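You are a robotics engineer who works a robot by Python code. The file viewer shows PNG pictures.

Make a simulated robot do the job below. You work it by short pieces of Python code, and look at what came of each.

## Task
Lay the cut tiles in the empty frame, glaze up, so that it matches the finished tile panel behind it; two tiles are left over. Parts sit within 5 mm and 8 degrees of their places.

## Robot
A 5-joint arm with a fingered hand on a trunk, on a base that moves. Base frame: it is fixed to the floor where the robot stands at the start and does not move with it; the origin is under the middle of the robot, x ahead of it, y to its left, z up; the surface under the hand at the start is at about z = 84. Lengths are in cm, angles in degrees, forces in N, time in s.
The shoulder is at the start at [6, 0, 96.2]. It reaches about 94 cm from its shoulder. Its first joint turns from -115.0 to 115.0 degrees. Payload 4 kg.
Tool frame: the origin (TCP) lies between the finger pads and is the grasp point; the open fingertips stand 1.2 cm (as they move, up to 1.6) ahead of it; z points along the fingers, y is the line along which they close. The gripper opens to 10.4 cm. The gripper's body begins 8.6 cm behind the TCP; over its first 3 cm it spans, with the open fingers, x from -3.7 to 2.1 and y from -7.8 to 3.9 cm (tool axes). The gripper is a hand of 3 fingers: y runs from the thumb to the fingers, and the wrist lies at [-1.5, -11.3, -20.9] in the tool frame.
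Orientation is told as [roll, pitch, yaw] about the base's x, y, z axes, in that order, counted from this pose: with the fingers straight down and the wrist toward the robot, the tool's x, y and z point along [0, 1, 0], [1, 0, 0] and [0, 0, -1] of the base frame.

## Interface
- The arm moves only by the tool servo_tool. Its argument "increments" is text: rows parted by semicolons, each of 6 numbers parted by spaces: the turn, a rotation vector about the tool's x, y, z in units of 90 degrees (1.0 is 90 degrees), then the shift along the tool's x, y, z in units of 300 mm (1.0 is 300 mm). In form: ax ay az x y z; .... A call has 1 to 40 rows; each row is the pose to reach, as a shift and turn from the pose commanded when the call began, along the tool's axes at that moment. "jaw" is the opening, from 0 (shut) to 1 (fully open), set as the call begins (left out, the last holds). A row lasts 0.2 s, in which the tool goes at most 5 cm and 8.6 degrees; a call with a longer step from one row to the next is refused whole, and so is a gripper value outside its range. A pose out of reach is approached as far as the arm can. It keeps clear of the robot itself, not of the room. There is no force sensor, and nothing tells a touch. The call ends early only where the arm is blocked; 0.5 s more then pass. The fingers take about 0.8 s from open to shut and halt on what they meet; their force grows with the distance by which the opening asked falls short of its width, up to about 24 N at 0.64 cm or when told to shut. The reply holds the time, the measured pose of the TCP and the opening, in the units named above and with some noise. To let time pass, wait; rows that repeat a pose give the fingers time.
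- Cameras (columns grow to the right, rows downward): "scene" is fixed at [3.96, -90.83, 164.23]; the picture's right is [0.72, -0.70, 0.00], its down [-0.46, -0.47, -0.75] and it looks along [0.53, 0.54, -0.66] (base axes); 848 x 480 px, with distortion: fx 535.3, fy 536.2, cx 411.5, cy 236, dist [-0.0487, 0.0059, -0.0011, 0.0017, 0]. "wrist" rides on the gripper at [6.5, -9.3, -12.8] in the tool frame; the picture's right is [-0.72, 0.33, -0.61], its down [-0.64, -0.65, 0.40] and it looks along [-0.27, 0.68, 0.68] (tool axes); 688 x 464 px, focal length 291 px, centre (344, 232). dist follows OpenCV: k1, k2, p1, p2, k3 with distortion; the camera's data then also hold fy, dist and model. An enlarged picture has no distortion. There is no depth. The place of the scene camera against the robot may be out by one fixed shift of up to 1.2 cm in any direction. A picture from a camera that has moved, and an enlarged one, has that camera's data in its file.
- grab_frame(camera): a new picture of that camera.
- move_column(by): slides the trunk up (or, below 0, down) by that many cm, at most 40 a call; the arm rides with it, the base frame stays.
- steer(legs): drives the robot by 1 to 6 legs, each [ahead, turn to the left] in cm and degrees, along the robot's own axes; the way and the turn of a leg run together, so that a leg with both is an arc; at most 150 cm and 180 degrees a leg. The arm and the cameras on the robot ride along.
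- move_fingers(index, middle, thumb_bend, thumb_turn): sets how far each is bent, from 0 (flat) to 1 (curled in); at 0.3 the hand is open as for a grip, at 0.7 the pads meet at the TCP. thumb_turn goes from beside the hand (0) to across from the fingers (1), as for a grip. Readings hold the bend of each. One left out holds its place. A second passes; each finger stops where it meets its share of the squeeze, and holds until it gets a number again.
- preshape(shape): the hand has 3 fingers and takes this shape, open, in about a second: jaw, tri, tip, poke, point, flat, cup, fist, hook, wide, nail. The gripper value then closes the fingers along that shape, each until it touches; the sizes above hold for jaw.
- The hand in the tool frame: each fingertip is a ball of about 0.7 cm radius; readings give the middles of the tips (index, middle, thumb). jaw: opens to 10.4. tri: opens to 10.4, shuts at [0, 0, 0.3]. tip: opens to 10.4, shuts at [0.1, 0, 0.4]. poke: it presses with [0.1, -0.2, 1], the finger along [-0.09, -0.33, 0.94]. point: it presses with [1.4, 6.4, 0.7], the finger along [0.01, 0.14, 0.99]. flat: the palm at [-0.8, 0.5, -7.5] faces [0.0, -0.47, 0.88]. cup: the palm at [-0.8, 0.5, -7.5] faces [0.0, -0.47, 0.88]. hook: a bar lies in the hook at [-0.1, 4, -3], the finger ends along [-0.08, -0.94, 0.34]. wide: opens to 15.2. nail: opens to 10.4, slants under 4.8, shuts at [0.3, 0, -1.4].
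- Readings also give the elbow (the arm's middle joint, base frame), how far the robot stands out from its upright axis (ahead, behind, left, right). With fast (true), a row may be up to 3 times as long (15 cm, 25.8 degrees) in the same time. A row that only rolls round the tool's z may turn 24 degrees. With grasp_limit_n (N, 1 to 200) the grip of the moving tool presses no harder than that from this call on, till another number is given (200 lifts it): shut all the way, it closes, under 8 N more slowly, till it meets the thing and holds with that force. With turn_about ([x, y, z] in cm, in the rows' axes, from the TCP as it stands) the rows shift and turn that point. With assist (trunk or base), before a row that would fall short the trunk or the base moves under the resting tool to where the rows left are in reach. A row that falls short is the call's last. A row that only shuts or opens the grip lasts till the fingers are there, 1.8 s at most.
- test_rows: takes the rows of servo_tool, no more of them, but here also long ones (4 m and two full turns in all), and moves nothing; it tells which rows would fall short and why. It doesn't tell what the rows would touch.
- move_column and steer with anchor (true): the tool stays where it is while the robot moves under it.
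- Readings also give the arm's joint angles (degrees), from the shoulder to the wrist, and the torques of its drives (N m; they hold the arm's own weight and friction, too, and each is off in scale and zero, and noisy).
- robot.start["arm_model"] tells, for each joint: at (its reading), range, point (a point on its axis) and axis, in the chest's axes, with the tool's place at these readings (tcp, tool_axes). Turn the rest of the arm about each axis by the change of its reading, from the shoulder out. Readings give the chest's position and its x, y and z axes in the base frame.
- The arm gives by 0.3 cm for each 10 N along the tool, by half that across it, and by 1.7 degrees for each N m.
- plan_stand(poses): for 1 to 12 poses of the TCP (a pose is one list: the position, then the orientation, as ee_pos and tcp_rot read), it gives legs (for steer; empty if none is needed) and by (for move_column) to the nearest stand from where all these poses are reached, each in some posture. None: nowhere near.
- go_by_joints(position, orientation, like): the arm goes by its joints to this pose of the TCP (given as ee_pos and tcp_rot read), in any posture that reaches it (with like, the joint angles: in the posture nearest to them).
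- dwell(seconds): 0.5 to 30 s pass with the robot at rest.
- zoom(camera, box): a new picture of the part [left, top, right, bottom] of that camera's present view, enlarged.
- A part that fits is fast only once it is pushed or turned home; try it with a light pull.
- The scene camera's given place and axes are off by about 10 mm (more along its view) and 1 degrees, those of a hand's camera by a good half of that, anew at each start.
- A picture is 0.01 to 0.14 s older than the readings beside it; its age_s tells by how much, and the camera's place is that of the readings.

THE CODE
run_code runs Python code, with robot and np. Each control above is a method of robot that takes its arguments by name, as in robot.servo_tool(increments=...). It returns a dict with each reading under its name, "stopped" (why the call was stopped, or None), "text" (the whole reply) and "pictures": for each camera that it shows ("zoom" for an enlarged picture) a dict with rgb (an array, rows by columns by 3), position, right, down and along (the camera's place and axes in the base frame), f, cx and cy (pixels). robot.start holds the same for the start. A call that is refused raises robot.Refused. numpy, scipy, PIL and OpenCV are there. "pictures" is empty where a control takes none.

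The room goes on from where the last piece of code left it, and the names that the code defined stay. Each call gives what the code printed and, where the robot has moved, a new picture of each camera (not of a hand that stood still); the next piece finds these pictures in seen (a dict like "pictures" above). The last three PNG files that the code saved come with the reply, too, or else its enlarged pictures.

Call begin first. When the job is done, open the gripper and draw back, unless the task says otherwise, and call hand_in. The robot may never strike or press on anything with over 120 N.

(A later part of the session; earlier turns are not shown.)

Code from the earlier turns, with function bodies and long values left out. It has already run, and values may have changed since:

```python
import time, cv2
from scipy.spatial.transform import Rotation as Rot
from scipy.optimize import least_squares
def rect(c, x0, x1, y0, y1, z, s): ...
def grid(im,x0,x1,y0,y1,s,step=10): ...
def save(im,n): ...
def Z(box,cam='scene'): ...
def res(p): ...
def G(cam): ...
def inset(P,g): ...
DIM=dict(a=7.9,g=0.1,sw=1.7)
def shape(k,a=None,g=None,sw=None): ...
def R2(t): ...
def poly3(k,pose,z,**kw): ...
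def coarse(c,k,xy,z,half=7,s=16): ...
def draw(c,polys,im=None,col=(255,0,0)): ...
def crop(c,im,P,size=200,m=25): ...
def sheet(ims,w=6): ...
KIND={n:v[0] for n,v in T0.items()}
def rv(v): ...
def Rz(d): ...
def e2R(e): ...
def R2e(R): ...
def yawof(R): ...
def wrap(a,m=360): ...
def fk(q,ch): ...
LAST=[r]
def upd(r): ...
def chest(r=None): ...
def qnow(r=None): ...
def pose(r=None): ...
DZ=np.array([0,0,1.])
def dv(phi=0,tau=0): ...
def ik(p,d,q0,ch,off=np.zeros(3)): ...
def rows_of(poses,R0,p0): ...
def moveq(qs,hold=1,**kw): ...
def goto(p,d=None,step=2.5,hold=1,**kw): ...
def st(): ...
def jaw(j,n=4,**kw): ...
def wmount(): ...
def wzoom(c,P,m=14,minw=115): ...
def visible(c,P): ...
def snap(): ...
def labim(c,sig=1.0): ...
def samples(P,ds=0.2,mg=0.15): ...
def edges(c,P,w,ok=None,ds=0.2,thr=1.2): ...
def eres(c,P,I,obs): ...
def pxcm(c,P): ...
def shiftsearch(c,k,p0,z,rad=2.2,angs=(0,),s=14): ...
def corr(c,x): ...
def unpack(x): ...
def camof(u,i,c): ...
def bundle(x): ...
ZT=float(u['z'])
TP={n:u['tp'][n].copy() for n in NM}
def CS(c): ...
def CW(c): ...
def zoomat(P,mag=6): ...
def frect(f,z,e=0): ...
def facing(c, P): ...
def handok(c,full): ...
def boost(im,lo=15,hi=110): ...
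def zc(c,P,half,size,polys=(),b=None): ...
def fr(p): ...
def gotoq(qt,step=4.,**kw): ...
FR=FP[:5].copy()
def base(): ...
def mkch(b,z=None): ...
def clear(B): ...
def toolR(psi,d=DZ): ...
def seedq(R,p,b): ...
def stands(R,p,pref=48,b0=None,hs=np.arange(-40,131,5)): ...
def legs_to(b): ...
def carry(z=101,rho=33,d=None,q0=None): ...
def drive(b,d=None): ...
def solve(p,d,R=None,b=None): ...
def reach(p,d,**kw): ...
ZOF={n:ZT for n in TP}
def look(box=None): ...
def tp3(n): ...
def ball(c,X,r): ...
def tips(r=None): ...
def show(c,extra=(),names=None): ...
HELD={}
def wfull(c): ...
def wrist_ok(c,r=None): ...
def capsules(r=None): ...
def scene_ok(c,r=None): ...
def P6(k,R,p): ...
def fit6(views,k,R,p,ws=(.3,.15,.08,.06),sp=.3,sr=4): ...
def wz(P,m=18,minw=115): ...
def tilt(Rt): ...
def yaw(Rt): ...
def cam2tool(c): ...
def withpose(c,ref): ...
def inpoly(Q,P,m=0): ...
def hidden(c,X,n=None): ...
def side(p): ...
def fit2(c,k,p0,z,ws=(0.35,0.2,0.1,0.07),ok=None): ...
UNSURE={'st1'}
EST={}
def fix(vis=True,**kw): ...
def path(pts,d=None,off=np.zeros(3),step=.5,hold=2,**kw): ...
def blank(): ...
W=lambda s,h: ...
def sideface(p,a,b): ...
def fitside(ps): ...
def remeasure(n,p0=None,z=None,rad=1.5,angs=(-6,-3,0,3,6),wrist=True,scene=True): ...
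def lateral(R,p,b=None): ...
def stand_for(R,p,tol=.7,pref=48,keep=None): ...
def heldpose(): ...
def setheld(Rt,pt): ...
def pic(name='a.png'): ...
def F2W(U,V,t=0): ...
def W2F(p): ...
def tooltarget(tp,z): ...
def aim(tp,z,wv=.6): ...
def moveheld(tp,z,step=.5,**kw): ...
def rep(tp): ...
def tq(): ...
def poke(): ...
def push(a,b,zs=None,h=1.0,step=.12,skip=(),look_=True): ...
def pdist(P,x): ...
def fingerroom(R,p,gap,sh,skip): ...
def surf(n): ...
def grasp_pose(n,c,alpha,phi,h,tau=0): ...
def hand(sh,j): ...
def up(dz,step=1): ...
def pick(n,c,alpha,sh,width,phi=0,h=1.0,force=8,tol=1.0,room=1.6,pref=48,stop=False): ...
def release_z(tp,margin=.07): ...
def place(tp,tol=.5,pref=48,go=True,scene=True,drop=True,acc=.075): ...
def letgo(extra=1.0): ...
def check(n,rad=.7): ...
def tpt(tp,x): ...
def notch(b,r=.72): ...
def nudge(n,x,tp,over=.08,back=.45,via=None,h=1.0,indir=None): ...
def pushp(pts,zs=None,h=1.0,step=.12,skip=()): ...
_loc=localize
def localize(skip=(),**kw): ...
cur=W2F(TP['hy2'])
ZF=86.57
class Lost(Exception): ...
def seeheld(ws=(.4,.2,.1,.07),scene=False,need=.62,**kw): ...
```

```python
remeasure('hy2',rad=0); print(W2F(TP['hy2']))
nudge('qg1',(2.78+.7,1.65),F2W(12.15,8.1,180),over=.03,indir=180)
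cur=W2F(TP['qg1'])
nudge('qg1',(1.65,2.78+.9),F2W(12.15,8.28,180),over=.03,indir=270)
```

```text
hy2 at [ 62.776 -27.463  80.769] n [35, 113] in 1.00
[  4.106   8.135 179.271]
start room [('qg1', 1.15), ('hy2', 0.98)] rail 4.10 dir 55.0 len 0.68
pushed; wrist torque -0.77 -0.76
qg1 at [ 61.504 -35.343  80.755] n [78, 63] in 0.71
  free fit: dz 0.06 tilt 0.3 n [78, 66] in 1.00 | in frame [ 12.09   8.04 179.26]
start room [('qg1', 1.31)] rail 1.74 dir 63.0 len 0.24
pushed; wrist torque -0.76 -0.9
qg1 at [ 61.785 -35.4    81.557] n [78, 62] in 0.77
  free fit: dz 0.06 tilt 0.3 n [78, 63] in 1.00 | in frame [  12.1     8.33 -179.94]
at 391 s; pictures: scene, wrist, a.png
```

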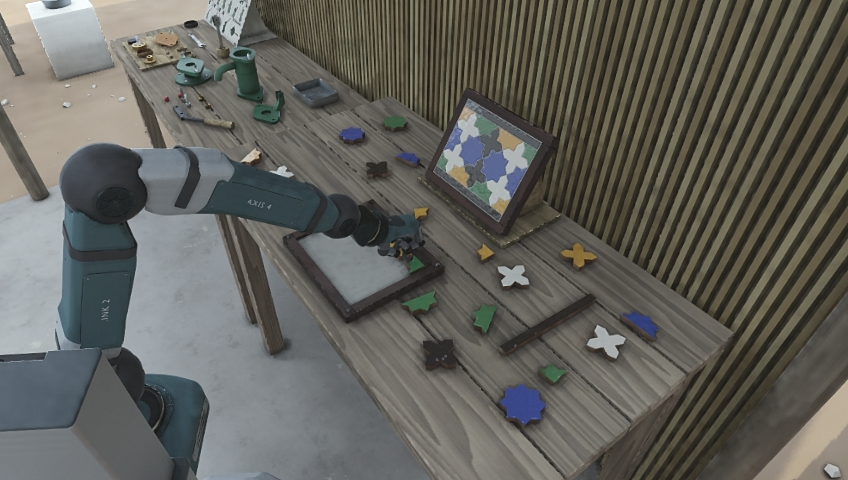

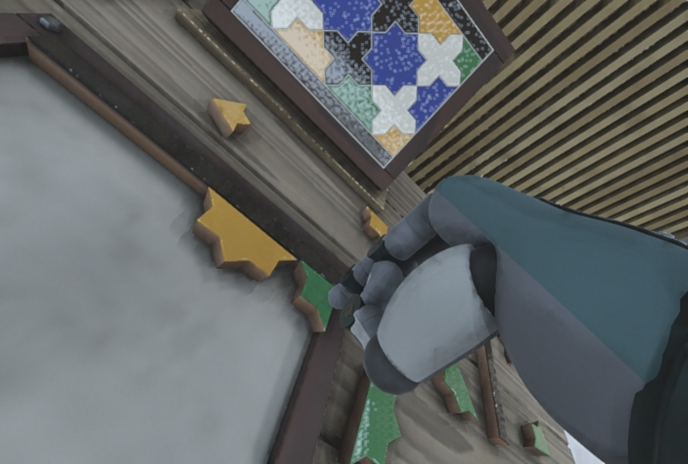

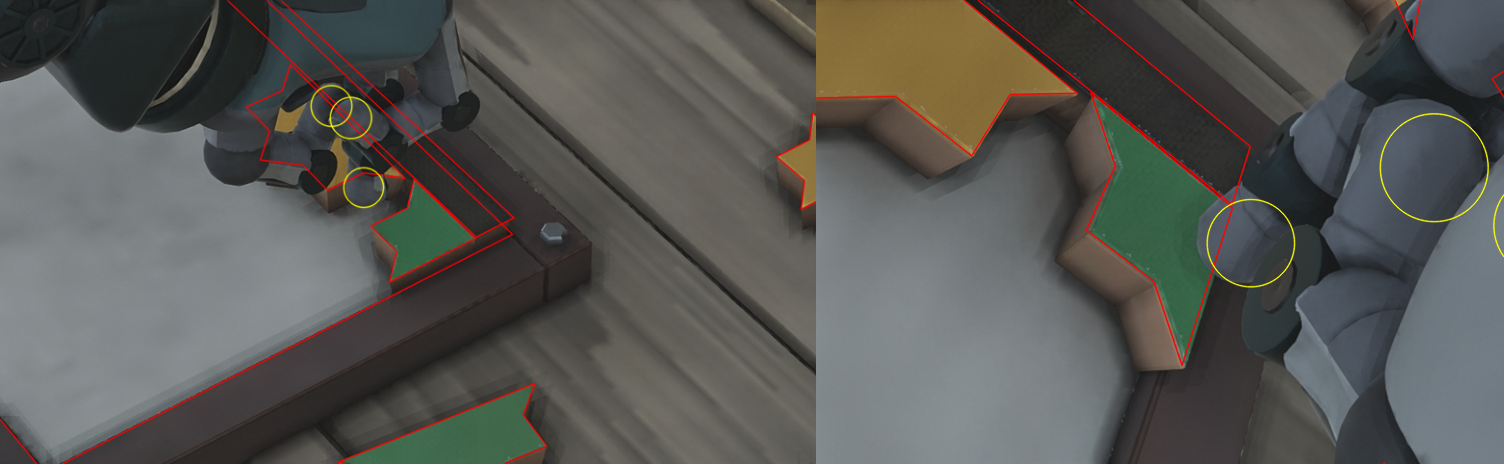

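```python
import inspect
_rz=release_z
def release_z(tp,margin=.2): return _rz(tp,margin)
def options(n,c,alpha,tp,phis=range(-30,31,5),h=1.0):
    for phi in phis:
        R,p=grasp_pose(n,c,alpha,phi,h); a=stands(R,p)
        R2_=toolR(tp[2]+alpha,dv(phi)); p2=np.r_[tpt(tp,c),86.5]; b=stands(R2_,p2)
        if a and b: print(phi,'pick az %.0f rho %.0f cl %.0f | place az %.0f rho %.0f cl %.0f'%(a[0][3],a[0][2],a[0][4],b[0][3],b[0][2],b[0][4]))
options('qy1',(1.42,1.52),180,F2W(-12,8.2,270))
```

```text
20 pick az 29 rho 62 cl 1 | place az -33 rho 50 cl 5
25 pick az 24 rho 62 cl 5 | place az -38 rho 51 cl 5
30 pick az 20 rho 58 cl 5 | place az -42 rho 55 cl 5
at 391 s; pictures: none, as the robot has not moved
```

```python
pick('qy1',(1.42,1.52),180,'tip',2.72,phi=25,h=1.1); upd(robot.dwell(seconds=3)); seeheld(scene=True); pic()
```

```text
room ['st1 7.5 rail 5.3', 'st1 10.5 rail 8.3']
drove [[0.0, 46.2], [-17.1, 0.0], [0.0, -127.2]] err [-0.16  -0.049 -0.165]
base [ -0.2 -48.2 -30.2] rho 62.2 yaw err -0.01 q0 -54
at grasp: err [ 0.05 -0.09  0.01] yaw err -0.1 tq -0.63 ['qy1', 'ck1', 'hb1']
gap 2.04 [[-0.05, 1.72, 0.48], [-0.86, -0.34, -5.48], [0.01, -2.02, 0.3]]
held qy1 tilt 0.4 moved [0.04 0.01 0.03] [-0.4 -0.1 -0.6] n [25] in 1.00 sc 0.96 lm 2
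held qy1 tilt 0.6 moved [-0.04  0.01  0.06] [ 0.8  0.5 -0.4] n [27, 25] in 0.85 sc 0.83 lm 2
at 425 s; pictures: scene, wrist, a.png
```

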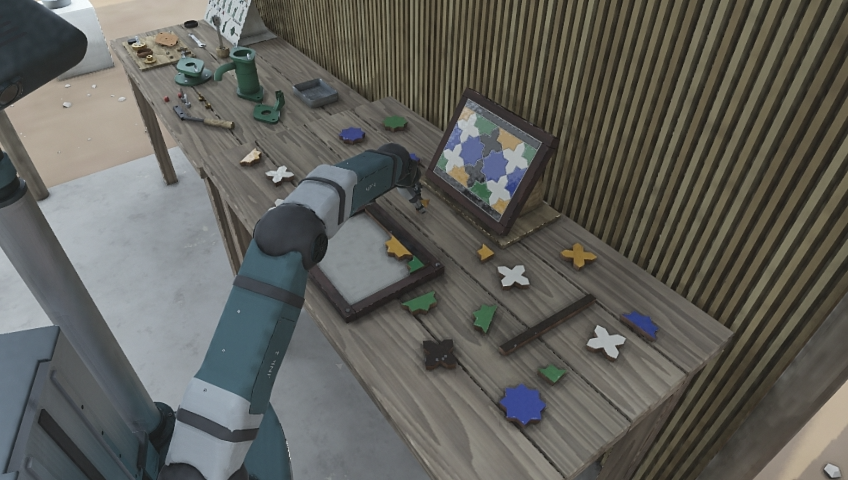

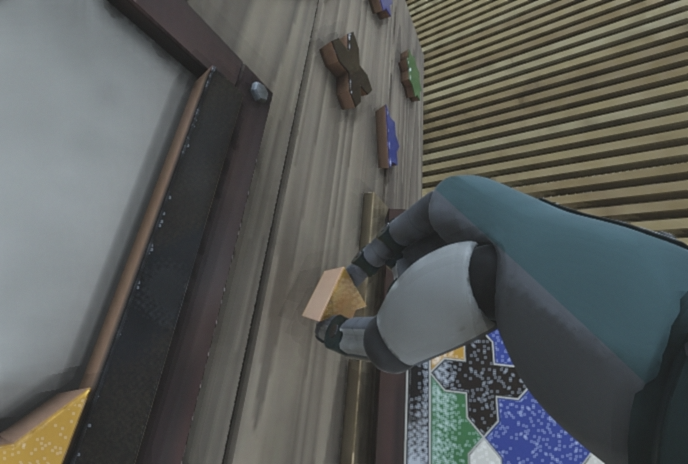

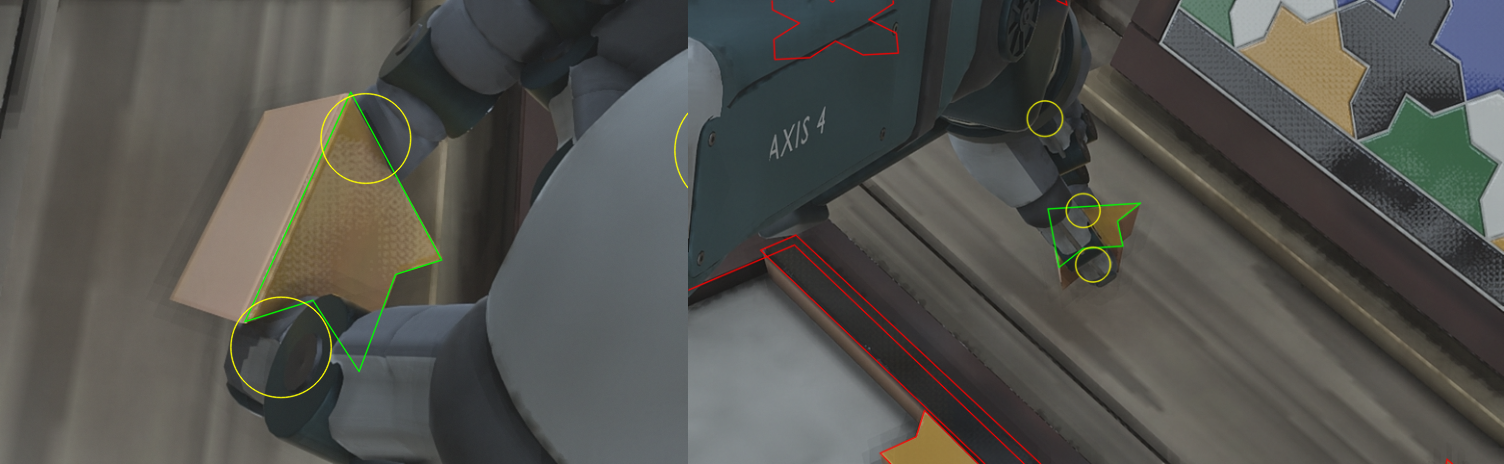

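```python
place(F2W(-11.95,8.05,270),drop=False)
r=jaw(0,n=5,grasp_limit_n=1.5); print(r['finger_gap'],r['fingertips']); seeheld(scene=True); rep(F2W(-11.95,8.05,270))
letgo(.3)
```

```text
drove [[0.0, 113.1], [72.7, 0.0], [0.0, -63.0]] err [-0.915 -1.79   1.883]
base [ 9.7 23.  21.9] rho 47.7 yaw err 0.15 q0 59
held qy1 tilt 2.4 moved [ 0.03 -0.02 -0.02] [-1.8  1.6  0.8] n [25, 24] in 0.98 sc 0.94 lm 4
   off: xy [-0.07 -0.07] yaw 0.89 max 0.14 dz range 0.16 z 90.51
release at 87.97 drop 1.4
held qy1 tilt 0.9 moved [-0.01 -0.02 -0.02] [-0.2 -0.2  0.4] n [25, 26] in 0.90 sc 0.92 lm 4
   off: xy [ 0.14 -0.11] yaw -0.53 max 0.20 dz range 0.06 z 88.42
held qy1 tilt 0.7 moved [0.02 0.   0.02] [ 0.2 -0.1 -0.4] n [27, 24] in 0.94 sc 0.94 lm 4
   off: xy [0.04 0.06] yaw -1.00 max 0.12 dz range 0.05 z 88.29
held qy1 tilt 0.7 moved [ 0. -0. -0.] [-0.   0.1  0. ] n [26, 24] in 0.94 sc 0.94 lm 4
   off: xy [-0.13  0.08] yaw -1.00 max 0.18 dz range 0.05 z 88.00
held qy1 tilt 0.8 moved [-0.04  0.02  0.01] [-0.1  0.   0.2] n [26, 25] in 0.94 sc 0.94 lm 4
   off: xy [-0.07  0.01] yaw -0.71 max 0.09 dz range 0.05 z 88.00
tq -0.44
2.0 [[-0.05, 1.72, 0.48], [-0.85, -0.37, -5.19], [0.05, -2.12, 0.32]]
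held qy1 tilt 1.2 moved [-0.09 -0.   -0.05] [-0.7 -0.3 -0.4] n [28, 27] in 0.96 sc 0.98 lm 4
   off: xy [-0.17  0.04] yaw -1.12 max 0.22 dz range 0.08 z 87.97
qy1 at [ 64.572 -12.377 167.712] n [78, 78] in 0.77
  free fit: dz 0.04 tilt 0.2 n [78, 78] in 0.97 | in frame [-11.08   7.68 -93.79]
at 457 s; pictures: scene, wrist, b.png, a.png
```

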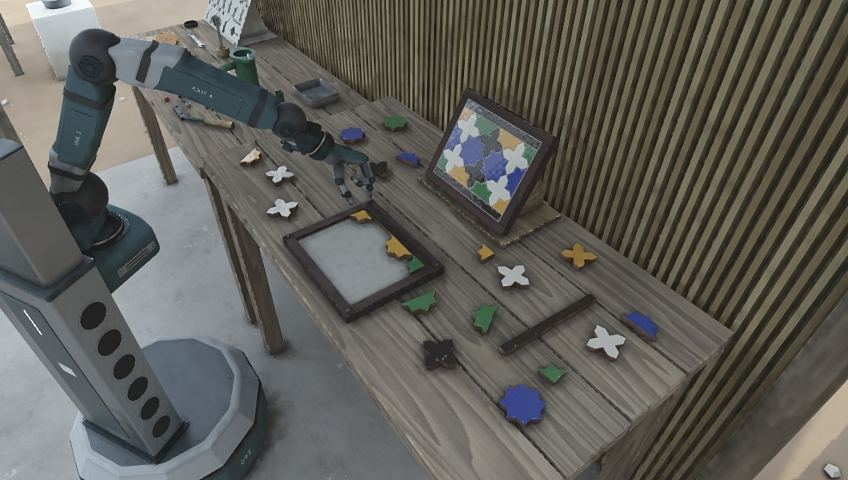

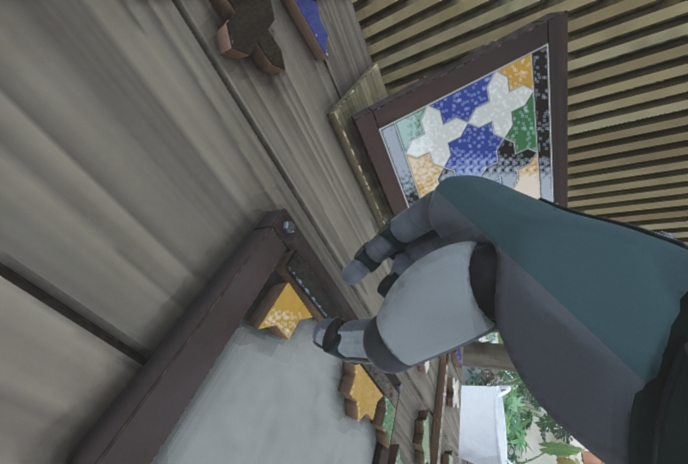

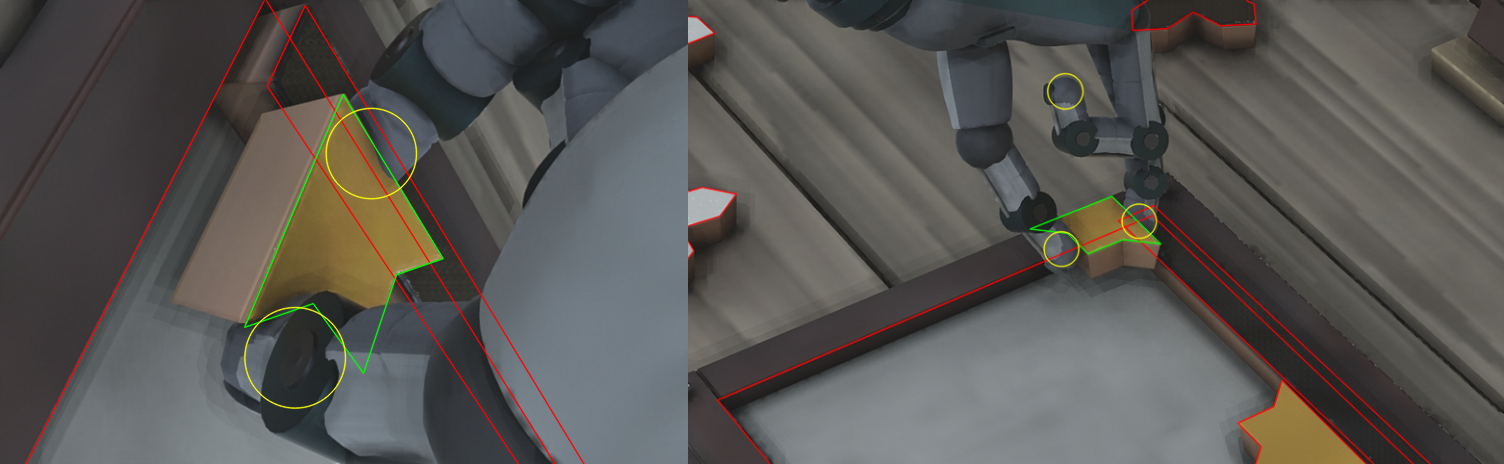

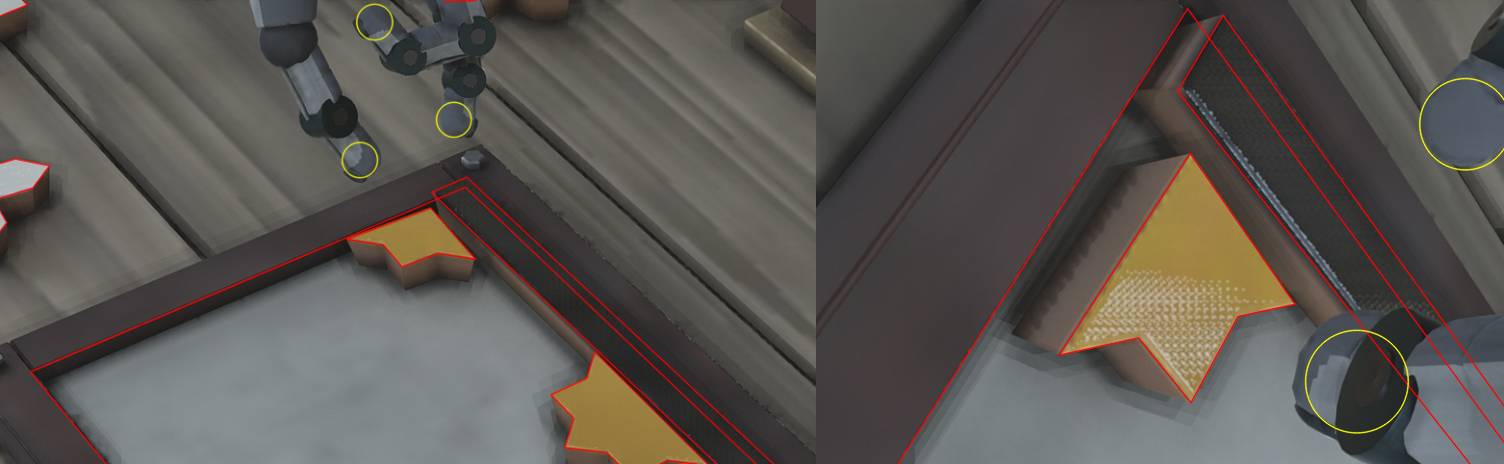

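```python
def rpush(dirF):
    """reach of the poking fingertip when it pushes in that direction of the frame"""
    b=base(); R=EST['R']; a=np.radians(dirF+FR[2]-yawof(toolR(np.degrees(np.arctan2(FR[1]-b[1],FR[0]-b[0])))))
    return .7+.2*max(0,np.cos(a))**1.0 if np.cos(a)>.3 else .7
cur=W2F(TP['qy1'])
nudge('qy1',(1.65,2.78+rpush(180)),F2W(-12.15,7.9,270),over=.03,indir=270)
nudge('qy1',(2.78+rpush(90),1.65),F2W(-12.12,8.25,270),over=.03,indir=180)
```

```text
start room [('qy1', 1.15)] rail 4.15 dir 155.0 len 1.05
pushed; wrist torque -0.82 -0.71
qy1 at [ 64.775 -11.394 173.161] n [63, 78] in 0.69
  free fit: dz 0.08 tilt 0.3 n [63, 78] in 0.99 | in frame [-12.08   7.74 -88.34]
start room [('qy1', 1.28)] rail 1.81 dir 107.0 len 0.49
pushed; wrist torque -0.77 -0.74
qy1 at [ 65.361 -11.514 171.47 ] n [76, 78] in 0.73
  free fit: dz 0.08 tilt 0.3 n [77, 78] in 0.98 | in frame [-12.05   8.33 -90.03]
at 480 s; pictures: scene, wrist, a.png
```

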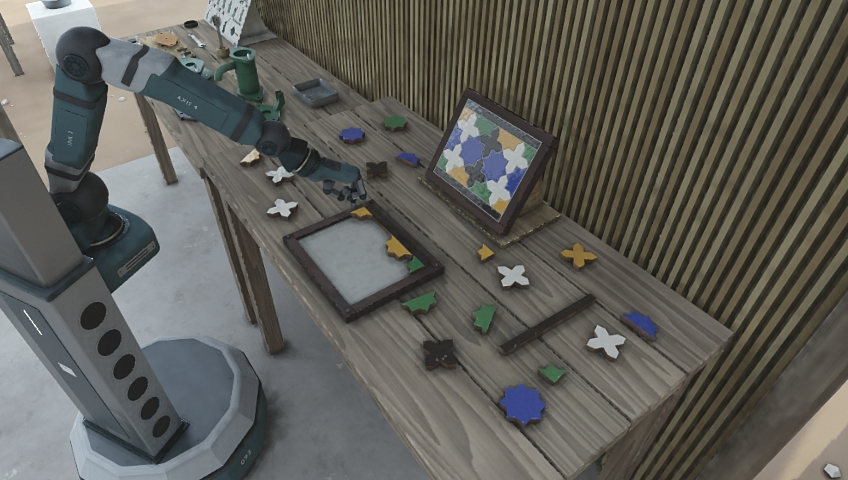

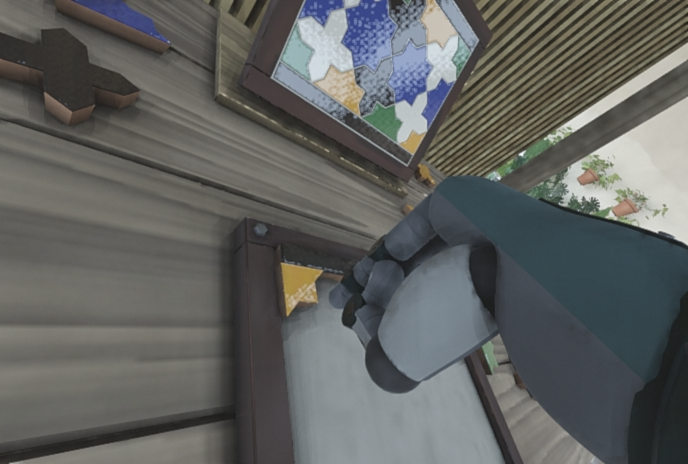

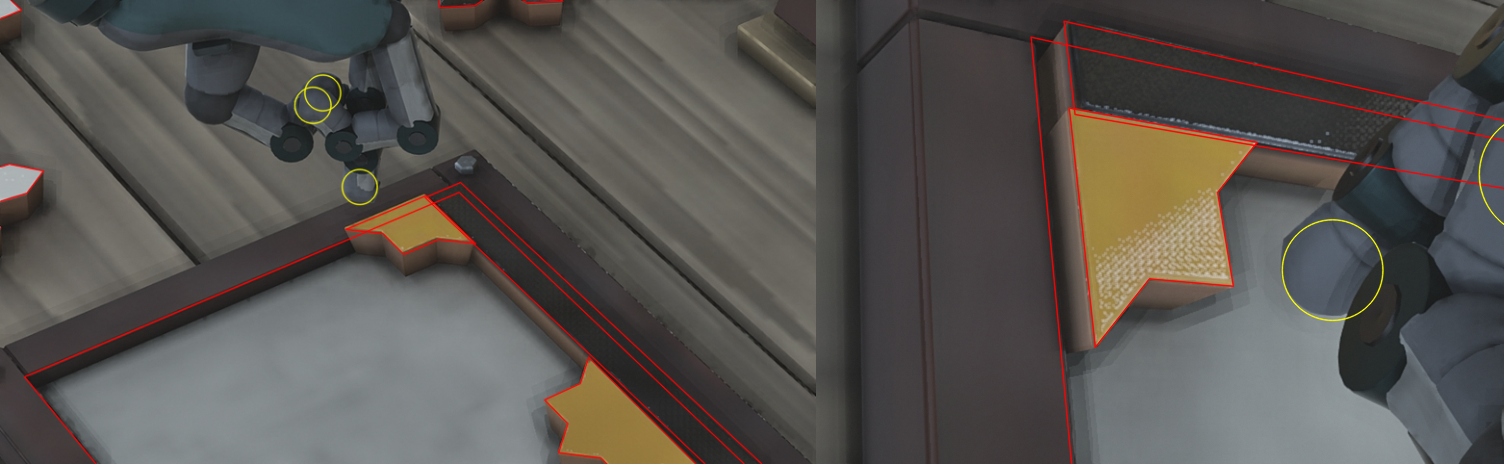

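```python
ZF=86.63; ZBED=85.26
for m in ('st1','hy2','qg1','qy1'): ZOF[m]=ZF
def survey(names,rad=0):
    """scene camera only; the arm should be out of the way"""
    for m in names:
        old=TP[m].copy(); k=KIND[m]; P=tp3(m); cs=zoomat(P.mean(0),6 if k!='strip' else 4.5); ok0=scene_ok(cs)
        ok=lambda X,I: ok0(X)&~covered(cs,X,m)
        I,Tt=samples(P); X=P[I]+(np.roll(P,-1,0)-P)[I]*Tt[:,None]
        if ok(X,I).mean()<.35: print(m,'hidden'); continue
        p=shiftsearch(cs,k,old,ZOF[m],rad,(-4,-2,0,2,4)) if rad else old
        p,I,obs,q=fit2(cs,k,p,ZOF[m],ws=(.22,.12,.08),ok=ok)
        if k=='strip' and ZOF[m]>86: f=W2F(p); p=F2W(0,f[1],f[2])
        TP[m]=p; print(m,W2F(p).round(2),'in %.2f'%q,'moved %.2f'%np.linalg.norm(p[:2]-old[:2]))
def covered(c,X,m): return np.zeros(len(X),bool)
CWID=3.17
pick('cw2',(0,0),-135,'tip',3.75,phi=-10,h=1.15,room=1.4); upd(robot.dwell(seconds=3)); seeheld(scene=True); pic()
survey(['st1','hy2','qg1','qy1'])
```

```text
room ['cw1 9.1 rail 13.0', 'cw1 13.3 rail 7.4']
drove [[0.0, 83.7], [21.9, 0.0], [0.0, -85.6]] err [ 0.532 -0.216  0.586]
base [ 4.5 43.9 20.6] rho 47.5 yaw err -0.33 q0 68
at grasp: err [-0.04 -0.01 -0.05] yaw err -0.3 tq -0.6 ['cw1', 'cw2', 'qy1', 'ck1', 'hy2']
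gap 3.06 [[0.0, 2.19, 0.44], [-0.9, -0.32, -5.32], [0.0, -2.53, 0.32]]
held cw2 tilt 0.8 moved [ 0.04 -0.09 -0.12] [-0.1 -0.9  0. ] n [51] in 0.94 sc 0.94 lm 4
held cw2 tilt 1.3 moved [-0.05  0.16  0.12] [ 0.3 -0.5  0.4] n [53, 55] in 0.71 sc 0.63 lm 4
st1 [  -0.      9.03 -179.76] in 0.57 moved 0.10
hy2 [  4.14   8.1  179.22] in 1.00 moved 0.05
qg1 [  12.15    8.28 -179.98] in 0.98 moved 0.07
qy1 [-12.12   8.3  -89.94] in 1.00 moved 0.07
at 508 s; pictures: scene, wrist, a.png
```

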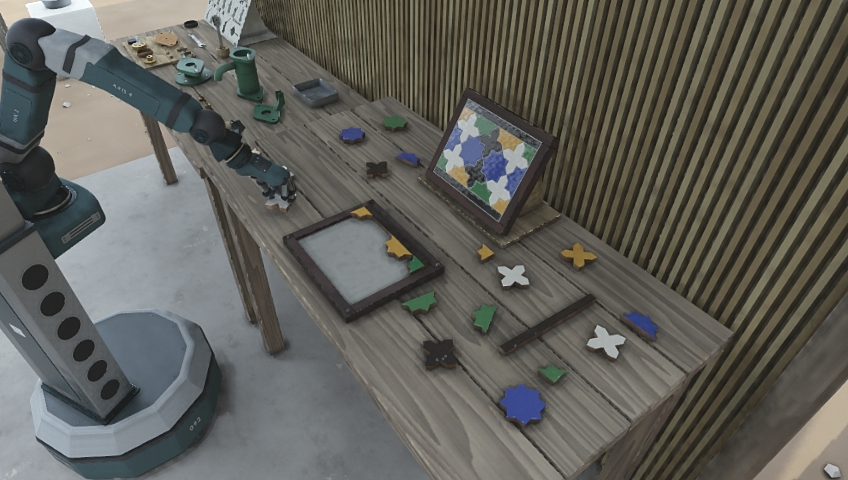

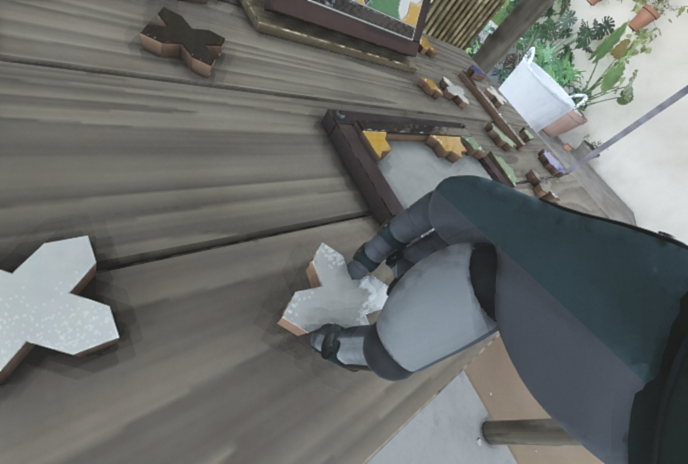

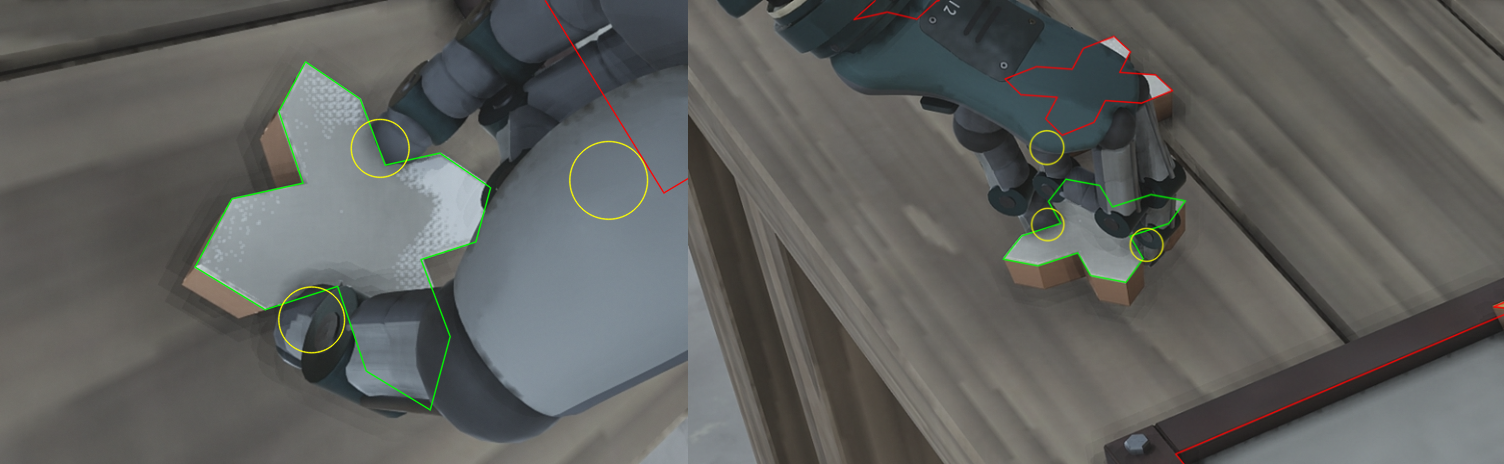

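```python
def fit6(views,k,R,p,ws=(.3,.15,.08,.06),sp=.3,sr=4):
    nv=len(views); x=np.zeros(6+nv); S0=shape(k); dS=(shape(k,g=DIM['g']+.01,sw=DIM['sw']-.02)-S0)/.01; cen=np.r_[S0.mean(0),0]
    def T(x):
        Rn=cv2.Rodrigues(np.radians(x[3:6]))[0]@R; return Rn,p+R@cen-Rn@cen+x[:3]
    def PP(x,i):
        Rn,pn=T(x); S=S0+dS*x[6+i]; return S@Rn[:,:2].T+pn
    def E(x): return np.concatenate([eres(c,PP(x,i),I,o)/s for i,(c,I,o,s) in enumerate(O)])
    for w in ws:
        O=[]
        for i,(c,ok) in enumerate(views):
            P=PP(x,i); O.append((c,)+edges(c,P,max(3,w*pxcm(c,P)),ok,ds=.15 if k!='strip' else .2)+(pxcm(c,P),))
        def f(x):
            e=E(x)/(w/5); return np.r_[np.sign(e)*np.sqrt(np.log1p(e*e))*.5,x[:3]/sp,x[3:6]/sr,x[6:]/.02]
        x=least_squares(f,x,x_scale=[1,1,1,10,10,10]+[.1]*nv).x
    EST['dg']=x[6:]
    return T(x)+(x[:6],'n %s in %.2f'%([len(o[1]) for o in O],np.mean(abs(E(x))<.025)),)
seeheld(scene=True); print(EST['dg']); seeheld(); print(EST['dg']); seeheld(scene=True)
def droptest(z,j):
    n=HELD['n']; Rt,pt=heldpose(); tp=np.r_[pt[:2],yaw(Rt)]; moveheld(tp,ZT+z); Rt,pt=seeheld(scene=True); t0=np.r_[pt[:2],yaw(Rt)]
    jaw(j,n=4); HELD.clear(); TP[n]=t0.copy(); up(2.5); fix(skip=[n]); EST['V']=remeasure(n,rad=1.2,angs=range(-12,13,3))
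    e=TP[n]-t0; print('DROP',z,j,'tool-axes error',R2(-yawof(EST['R']))@e[:2],wrap(e[2]))
droptest(1.2,.75); pic()
```

```text
held cw2 tilt 0.8 moved [-0.02 -0.01  0.03] [ 0.1  0.7 -0. ] n [52, 55] in 0.87 sc 0.79 lm 4
[-0.02 -0.01]
held cw2 tilt 1.3 moved [ 0.03 -0.07 -0.13] [-0.8 -0.6  0.2] n [53] in 1.00 sc 1.00 lm 4
[-0.013]
held cw2 tilt 1.0 moved [-0.03  0.08  0.13] [ 1.   0.4 -0.2] n [52, 54] in 0.92 sc 0.79 lm 4
held cw2 tilt 0.8 moved [ 0.   -0.    0.01] [-0.   0.3  0.1] n [53, 52] in 0.89 sc 0.81 lm 4
cw2 at [51.956  3.352 74.567] n [126, 112] in 1.00
DROP 1.2 0.75 tool-axes error [-0.102  0.067] -0.0804901436093246
at 512 s; pictures: scene, wrist, a.png
```

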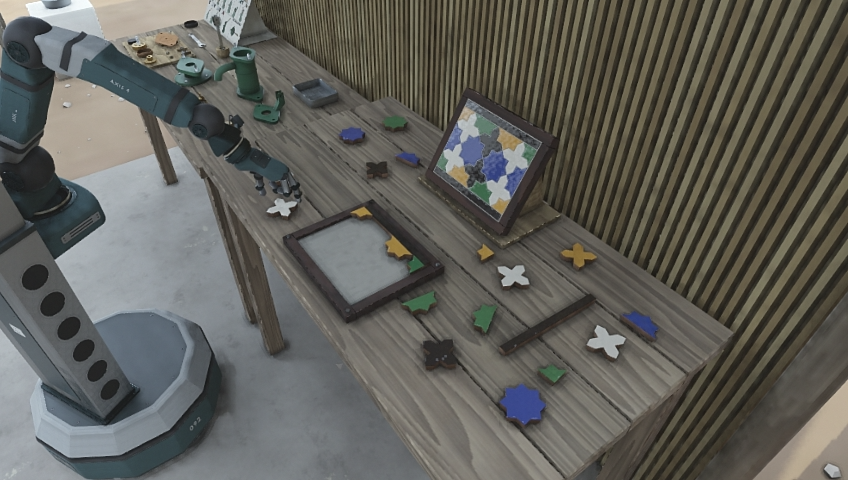

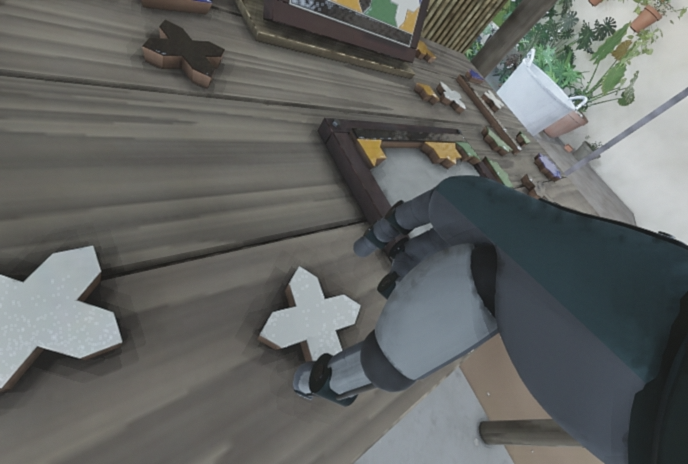

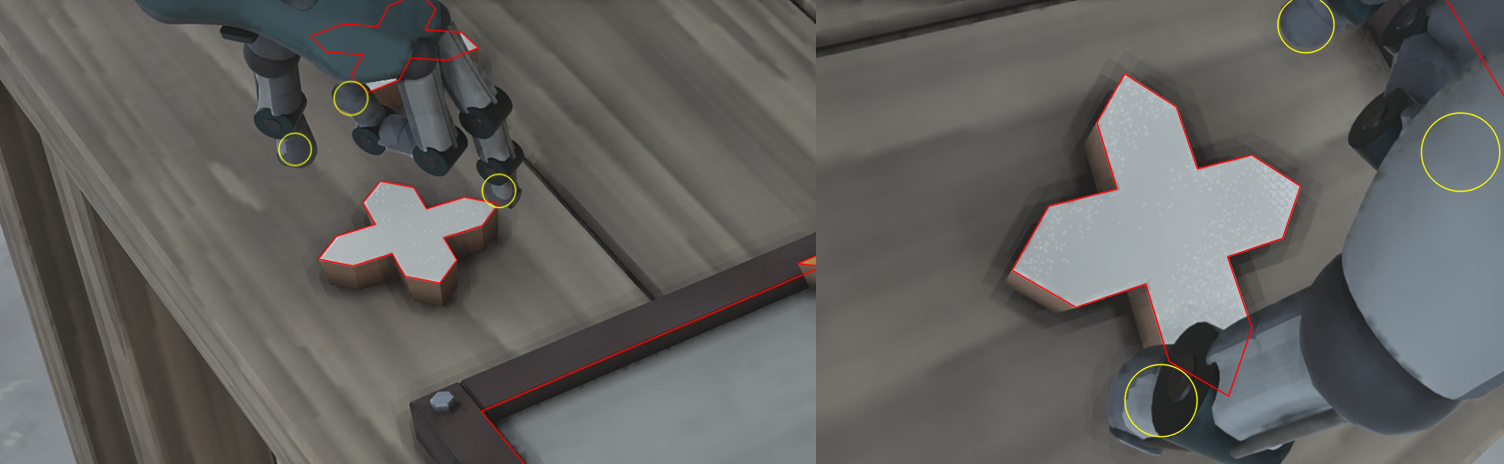

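```python
def letgo(j=None,extra=3.5):
    n=HELD['n']; Rt,pt=heldpose(); g=LAST[0]['finger_gap']; jaw(min(1,(g+.5+extra)/10.4) if j is None else j,n=4)
    HELD.clear(); UNSURE.add(n); TP[n]=np.r_[pt[:2],yaw(Rt)]; ZOF[n]=ZF if pdist(frect(FR,0),pt)<0 else ZT
    up(3.5,.7); check(n)
def feas(R,p,mincl=1):
    o=[a for a in stands(R,p,hs=np.arange(-40,131,10)) if a[4]>=mincl and a[2]<=65.5]; return o[0] if o else None
def yawrange(c,alpha,phi,xy,th0):
    """tile yaws near th0 at which a stand exists for a grasp point at xy"""
    ok=[t for t in np.arange(th0-120,th0+121,3) if feas(toolR(t+alpha,dv(phi)),np.r_[xy,86.5])]
    return (min(ok),max(ok)) if ok else None
def plan(n,c,alpha,phis,xy):
    for phi in phis:
        R,p=grasp_pose(n,c,alpha,phi,1); a=feas(R,p)
        print(n,'phi',phi,'pick',None if a is None else 'az %.0f rho %.0f cl %.0f'%(a[3],a[2],a[4]),'yaw now %.0f'%TP[n][2],'place range',None if a is None else np.round(yawrange(c,alpha,phi,xy,TP[n][2])))
plan('hg2',(0,1.45),0,[20,30,35],F2W(-4,4.8)[:2])
plan('hy1',(0,1.45),180,[30],F2W(-4,-4.8)[:2])
plan('hg1',(0,1.45),180,[30,35],F2W(4,-4.8)[:2])
plan('hb1',(0,1.95),90,[0],F2W(0,-1)[:2])
plan('hb2',(0,1.95),90,[0,5,10,15],F2W(0,-1)[:2])
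plan('qg2',(1.42,1.52),0,[10,15,20],F2W(0,-1)[:2])
plan('qy2',(1.52,1.42),-90,[0,10],F2W(0,-1)[:2]); blank()
```

```text
hg2 phi 20 pick az -2 rho 48 cl 6 yaw now 23 place range [-31.  62.]
hg2 phi 30 pick az -11 rho 48 cl 8 yaw now 23 place range [-22.  71.]
hg2 phi 35 pick az -15 rho 48 cl 11 yaw now 23 place range [-19.  74.]
hy1 phi 30 pick az -9 rho 48 cl 18 yaw now 205 place range [148. 256.]
hg1 phi 30 pick az -49 rho 52 cl 5 yaw now 164 place range [149. 251.]
hg1 phi 35 pick az -53 rho 56 cl 5 yaw now 164 place range [152. 257.]
hb1 phi 0 pick az 8 rho 65 cl 1 yaw now 278 place range [209. 305.]
hb2 phi 0 pick None yaw now 264 place range None
hb2 phi 5 pick None yaw now 264 place range None
hb2 phi 10 pick az -19 rho 65 cl 1 yaw now 264 place range [222. 321.]
hb2 phi 15 pick None yaw now 264 place range None
qg2 phi 10 pick az -15 rho 46 cl 4 yaw now 358 place range [313. 409.]
qg2 phi 15 pick az -21 rho 47 cl 4 yaw now 358 place range [319. 415.]
qg2 phi 20 pick az -27 rho 48 cl 5 yaw now 358 place range [322. 421.]
qy2 phi 0 pick az -9 rho 59 cl 5 yaw now 81 place range [ 27. 126.]
qy2 phi 10 pick az -22 rho 60 cl 5 yaw now 81 place range [ 42. 141.]
at 512 s; pictures: a.png
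```

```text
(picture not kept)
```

```python
pick('hg2',(0,1.45),0,'tip',5.55,phi=30,h=1.0,room=1.4)
tp=F2W(-3.8,5.6,168.5); print(release_z(tp)-ZF)
place(tp,tol=1.5,drop=False,acc=.15); letgo(extra=.5)
```

```text
room ['st2 4.8 rail 17.1', 'cw3 4.8 rail 12.6']
drove [[0.0, 63.5], [-87.6, 0.0], [0.0, -39.2]] err [0.703 0.857 0.831]
base [ -4.6 -43.4  45.9] rho 48.3 yaw err 0.11 q0 57
at grasp: err [-0.05  0.02  0.03] yaw err 0.0 tq -0.73 ['hg1', 'ck2', 'hg2', 'qy2', 'cw3', 'cw4']
gap 4.88 [[0.0, 2.95, 0.38], [-0.79, -0.27, -5.64], [0.01, -3.52, 0.31]]
held hg2 tilt 1.2 moved [-0.12 -0.15 -0.03] [-1.2 -0.  -0.8] n [52] in 1.00 sc 1.04 lm 5
0.04000000000000625
drove [[0.0, -110.2], [14.4, 0.0], [0.0, 39.4]] err [-1.078 -0.462 -5.052]
base [  0.6 -56.8 -30.1] rho 53.6 yaw err -0.10 q0 -69
held hg2 tilt 1.2 moved [0.09 0.06 0.01] [0.7 1.  0.9] n [53, 36] in 0.98 sc 1.00 lm 4
   off: xy [ 0.15 -0.05] yaw 0.90 max 0.22 dz range 0.10 z 89.04
release at 86.67 drop 0.04
held hg2 tilt 1.8 moved [-0.09 -0.02  0.05] [0.4 0.1 0.4] n [53, 37] in 0.98 sc 0.97 lm 3
   off: xy [-0.01 -0.03] yaw 1.04 max 0.07 dz range 0.18 z 88.44
held hg2 tilt 0.7 moved [0.   0.01 0.04] [-0.7 -1.2 -0.1] n [52, 32] in 0.99 sc 0.98 lm 3
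   off: xy [0.05 0.08] yaw 0.98 max 0.15 dz range 0.09 z 86.65
tq -0.65
hg2 at [ 61.461 -19.196  70.788] n [55, 113] in 0.84
  free fit: dz -0.06 tilt 0.5 n [55, 113] in 0.96 | in frame [ -3.88   5.61 169.29]
at 567 s; pictures: scene, wrist, b.png, a.png
```

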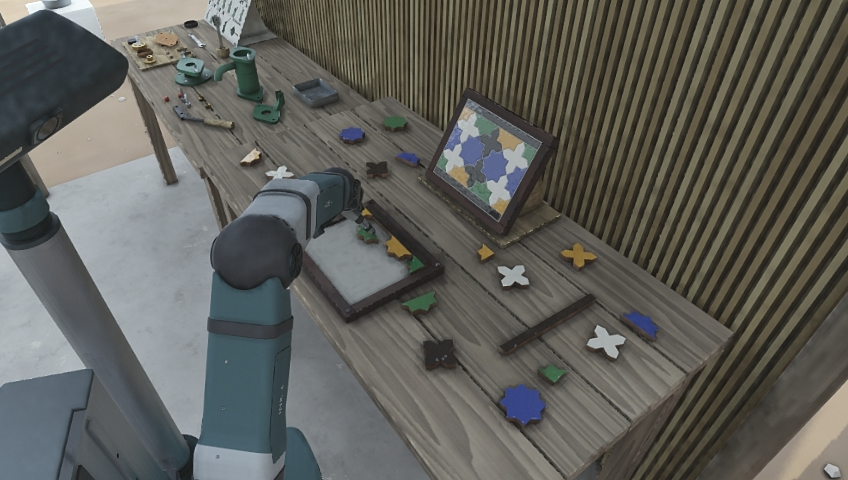

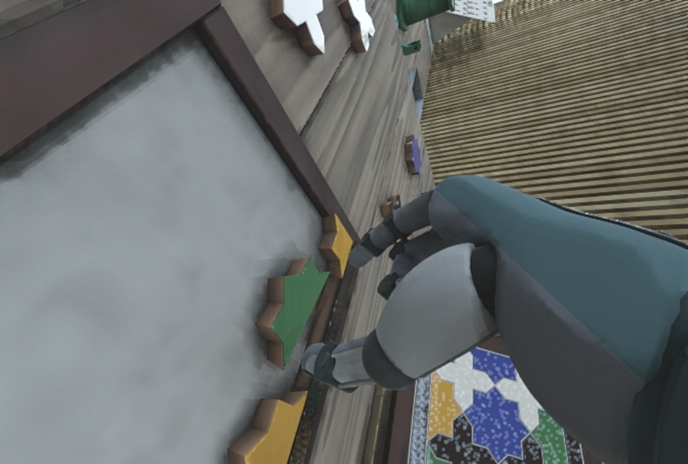

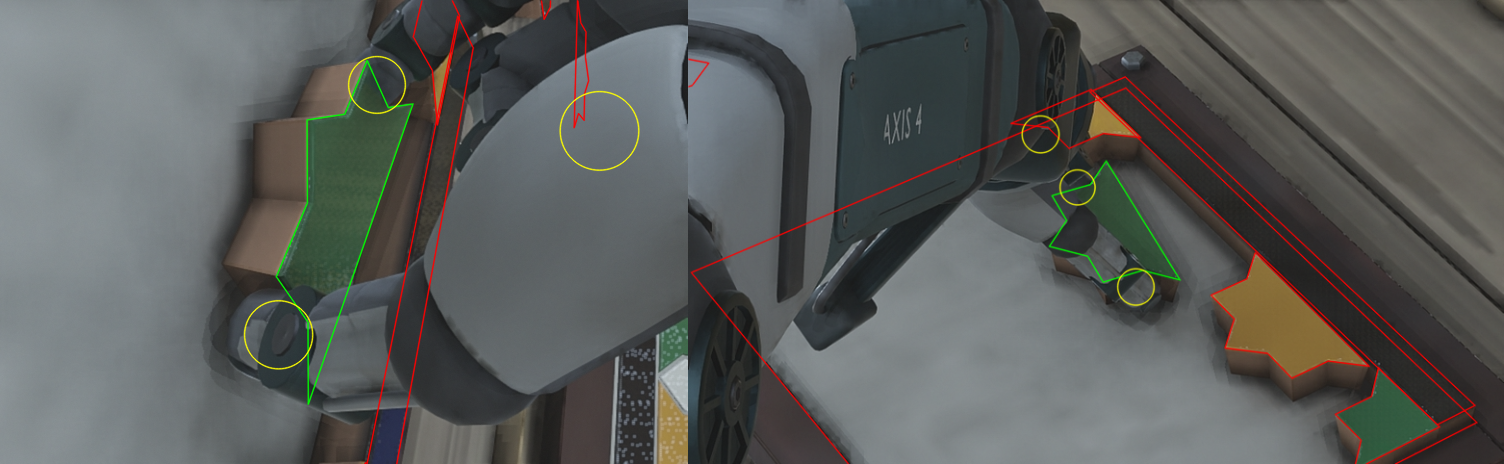

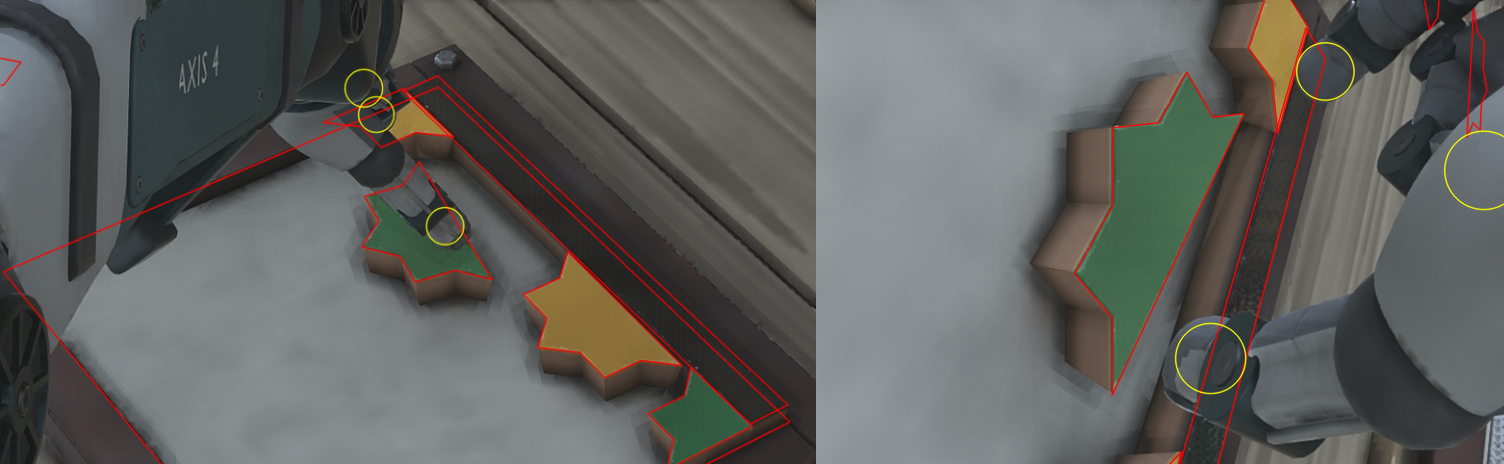

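```python
R,p=grasp_pose('hb1',(0,1.95),90,0,1); up(5); drive(np.array([1.,-14.,30.]),DZ)
def simpush(n,x,delta,rho=None,N=40):
    """quasi-static push with a sticking contact at x (tile axes); delta in room axes"""
    S=shape(KIND[n]); M=cv2.moments(S.astype(np.float32)); cm=np.array([M['m10'],M['m01']])/M['m00']
    rho2=np.mean(((S-cm)**2).sum(1))*.75 if rho is None else rho**2
    th=TP[n][2]; c=tpt(TP[n],cm); v=np.asarray(delta)/N
    for i in range(N):
        r=R2(th)@(np.asarray(x)-cm); rp=np.array([-r[1],r[0]]); f=np.linalg.solve(np.eye(2)+np.outer(rp,rp)/rho2,v); c=c+f; th+=np.degrees(rp@f/rho2)
    return np.r_[c-R2(th)@cm,th]
def dF(a,L=1): return R2(FR[2]+a)[:,0]*L
def shove(n,x,xc,dirF,L,back=.45,h=1.0):
    """fingertip centre at x, contact at xc (tile axes); push by L toward dirF"""
    a=tpt(TP[n],x); u=dF(dirF); pred=simpush(n,xc,u*L); print('predict',W2F(pred).round(2)); s=a-u*back
    print('start room',[(m,round(pdist(tp3(m),s),2)) for m in TP if pdist(tp3(m),s)<1.6],'rail %.2f'%-pdist(frect(FR,0),s))
    pushp([s,a+u*L],zs=surf(n),h=h,skip=[n]); TP[n]=pred; fix(skip=[n]); remeasure(n,rad=1.2,angs=range(-15,16,3)); check(n,rad=0)
for a in (80,90,100,110): print(a,W2F(simpush('hg2',(-1.6,2.78),dF(a,1.7))))
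fix(False); shove('hg2',(-1.7,2.78+.88),(-1.7,2.78),95,1.6)
```

```text
drove [[0.0, 119.5], [42.8, 0.0], [0.0, -59.5]] err [-1.12  0.07  1.56]
80 [  -4.347    6.899 -175.321]
90 [  -4.541    6.992 -177.485]
100 [ -4.706   7.044 179.794]
110 [ -4.834   7.052 176.603]
predict [  -4.61    6.91 -179.03]
start room [('hg2', 1.31)] rail 8.67
pushed; wrist torque -0.74 -0.77
hg2 at [ 62.661 -18.97   74.177] n [82, 88] in 0.69
hg2 at [ 62.657 -18.966  74.162] n [82, 88] in 0.80
  free fit: dz -0.04 tilt 0.5 n [83, 88] in 0.98 | in frame [ -4.28   6.76 172.67]
at 604 s; pictures: scene, wrist, a.png
```

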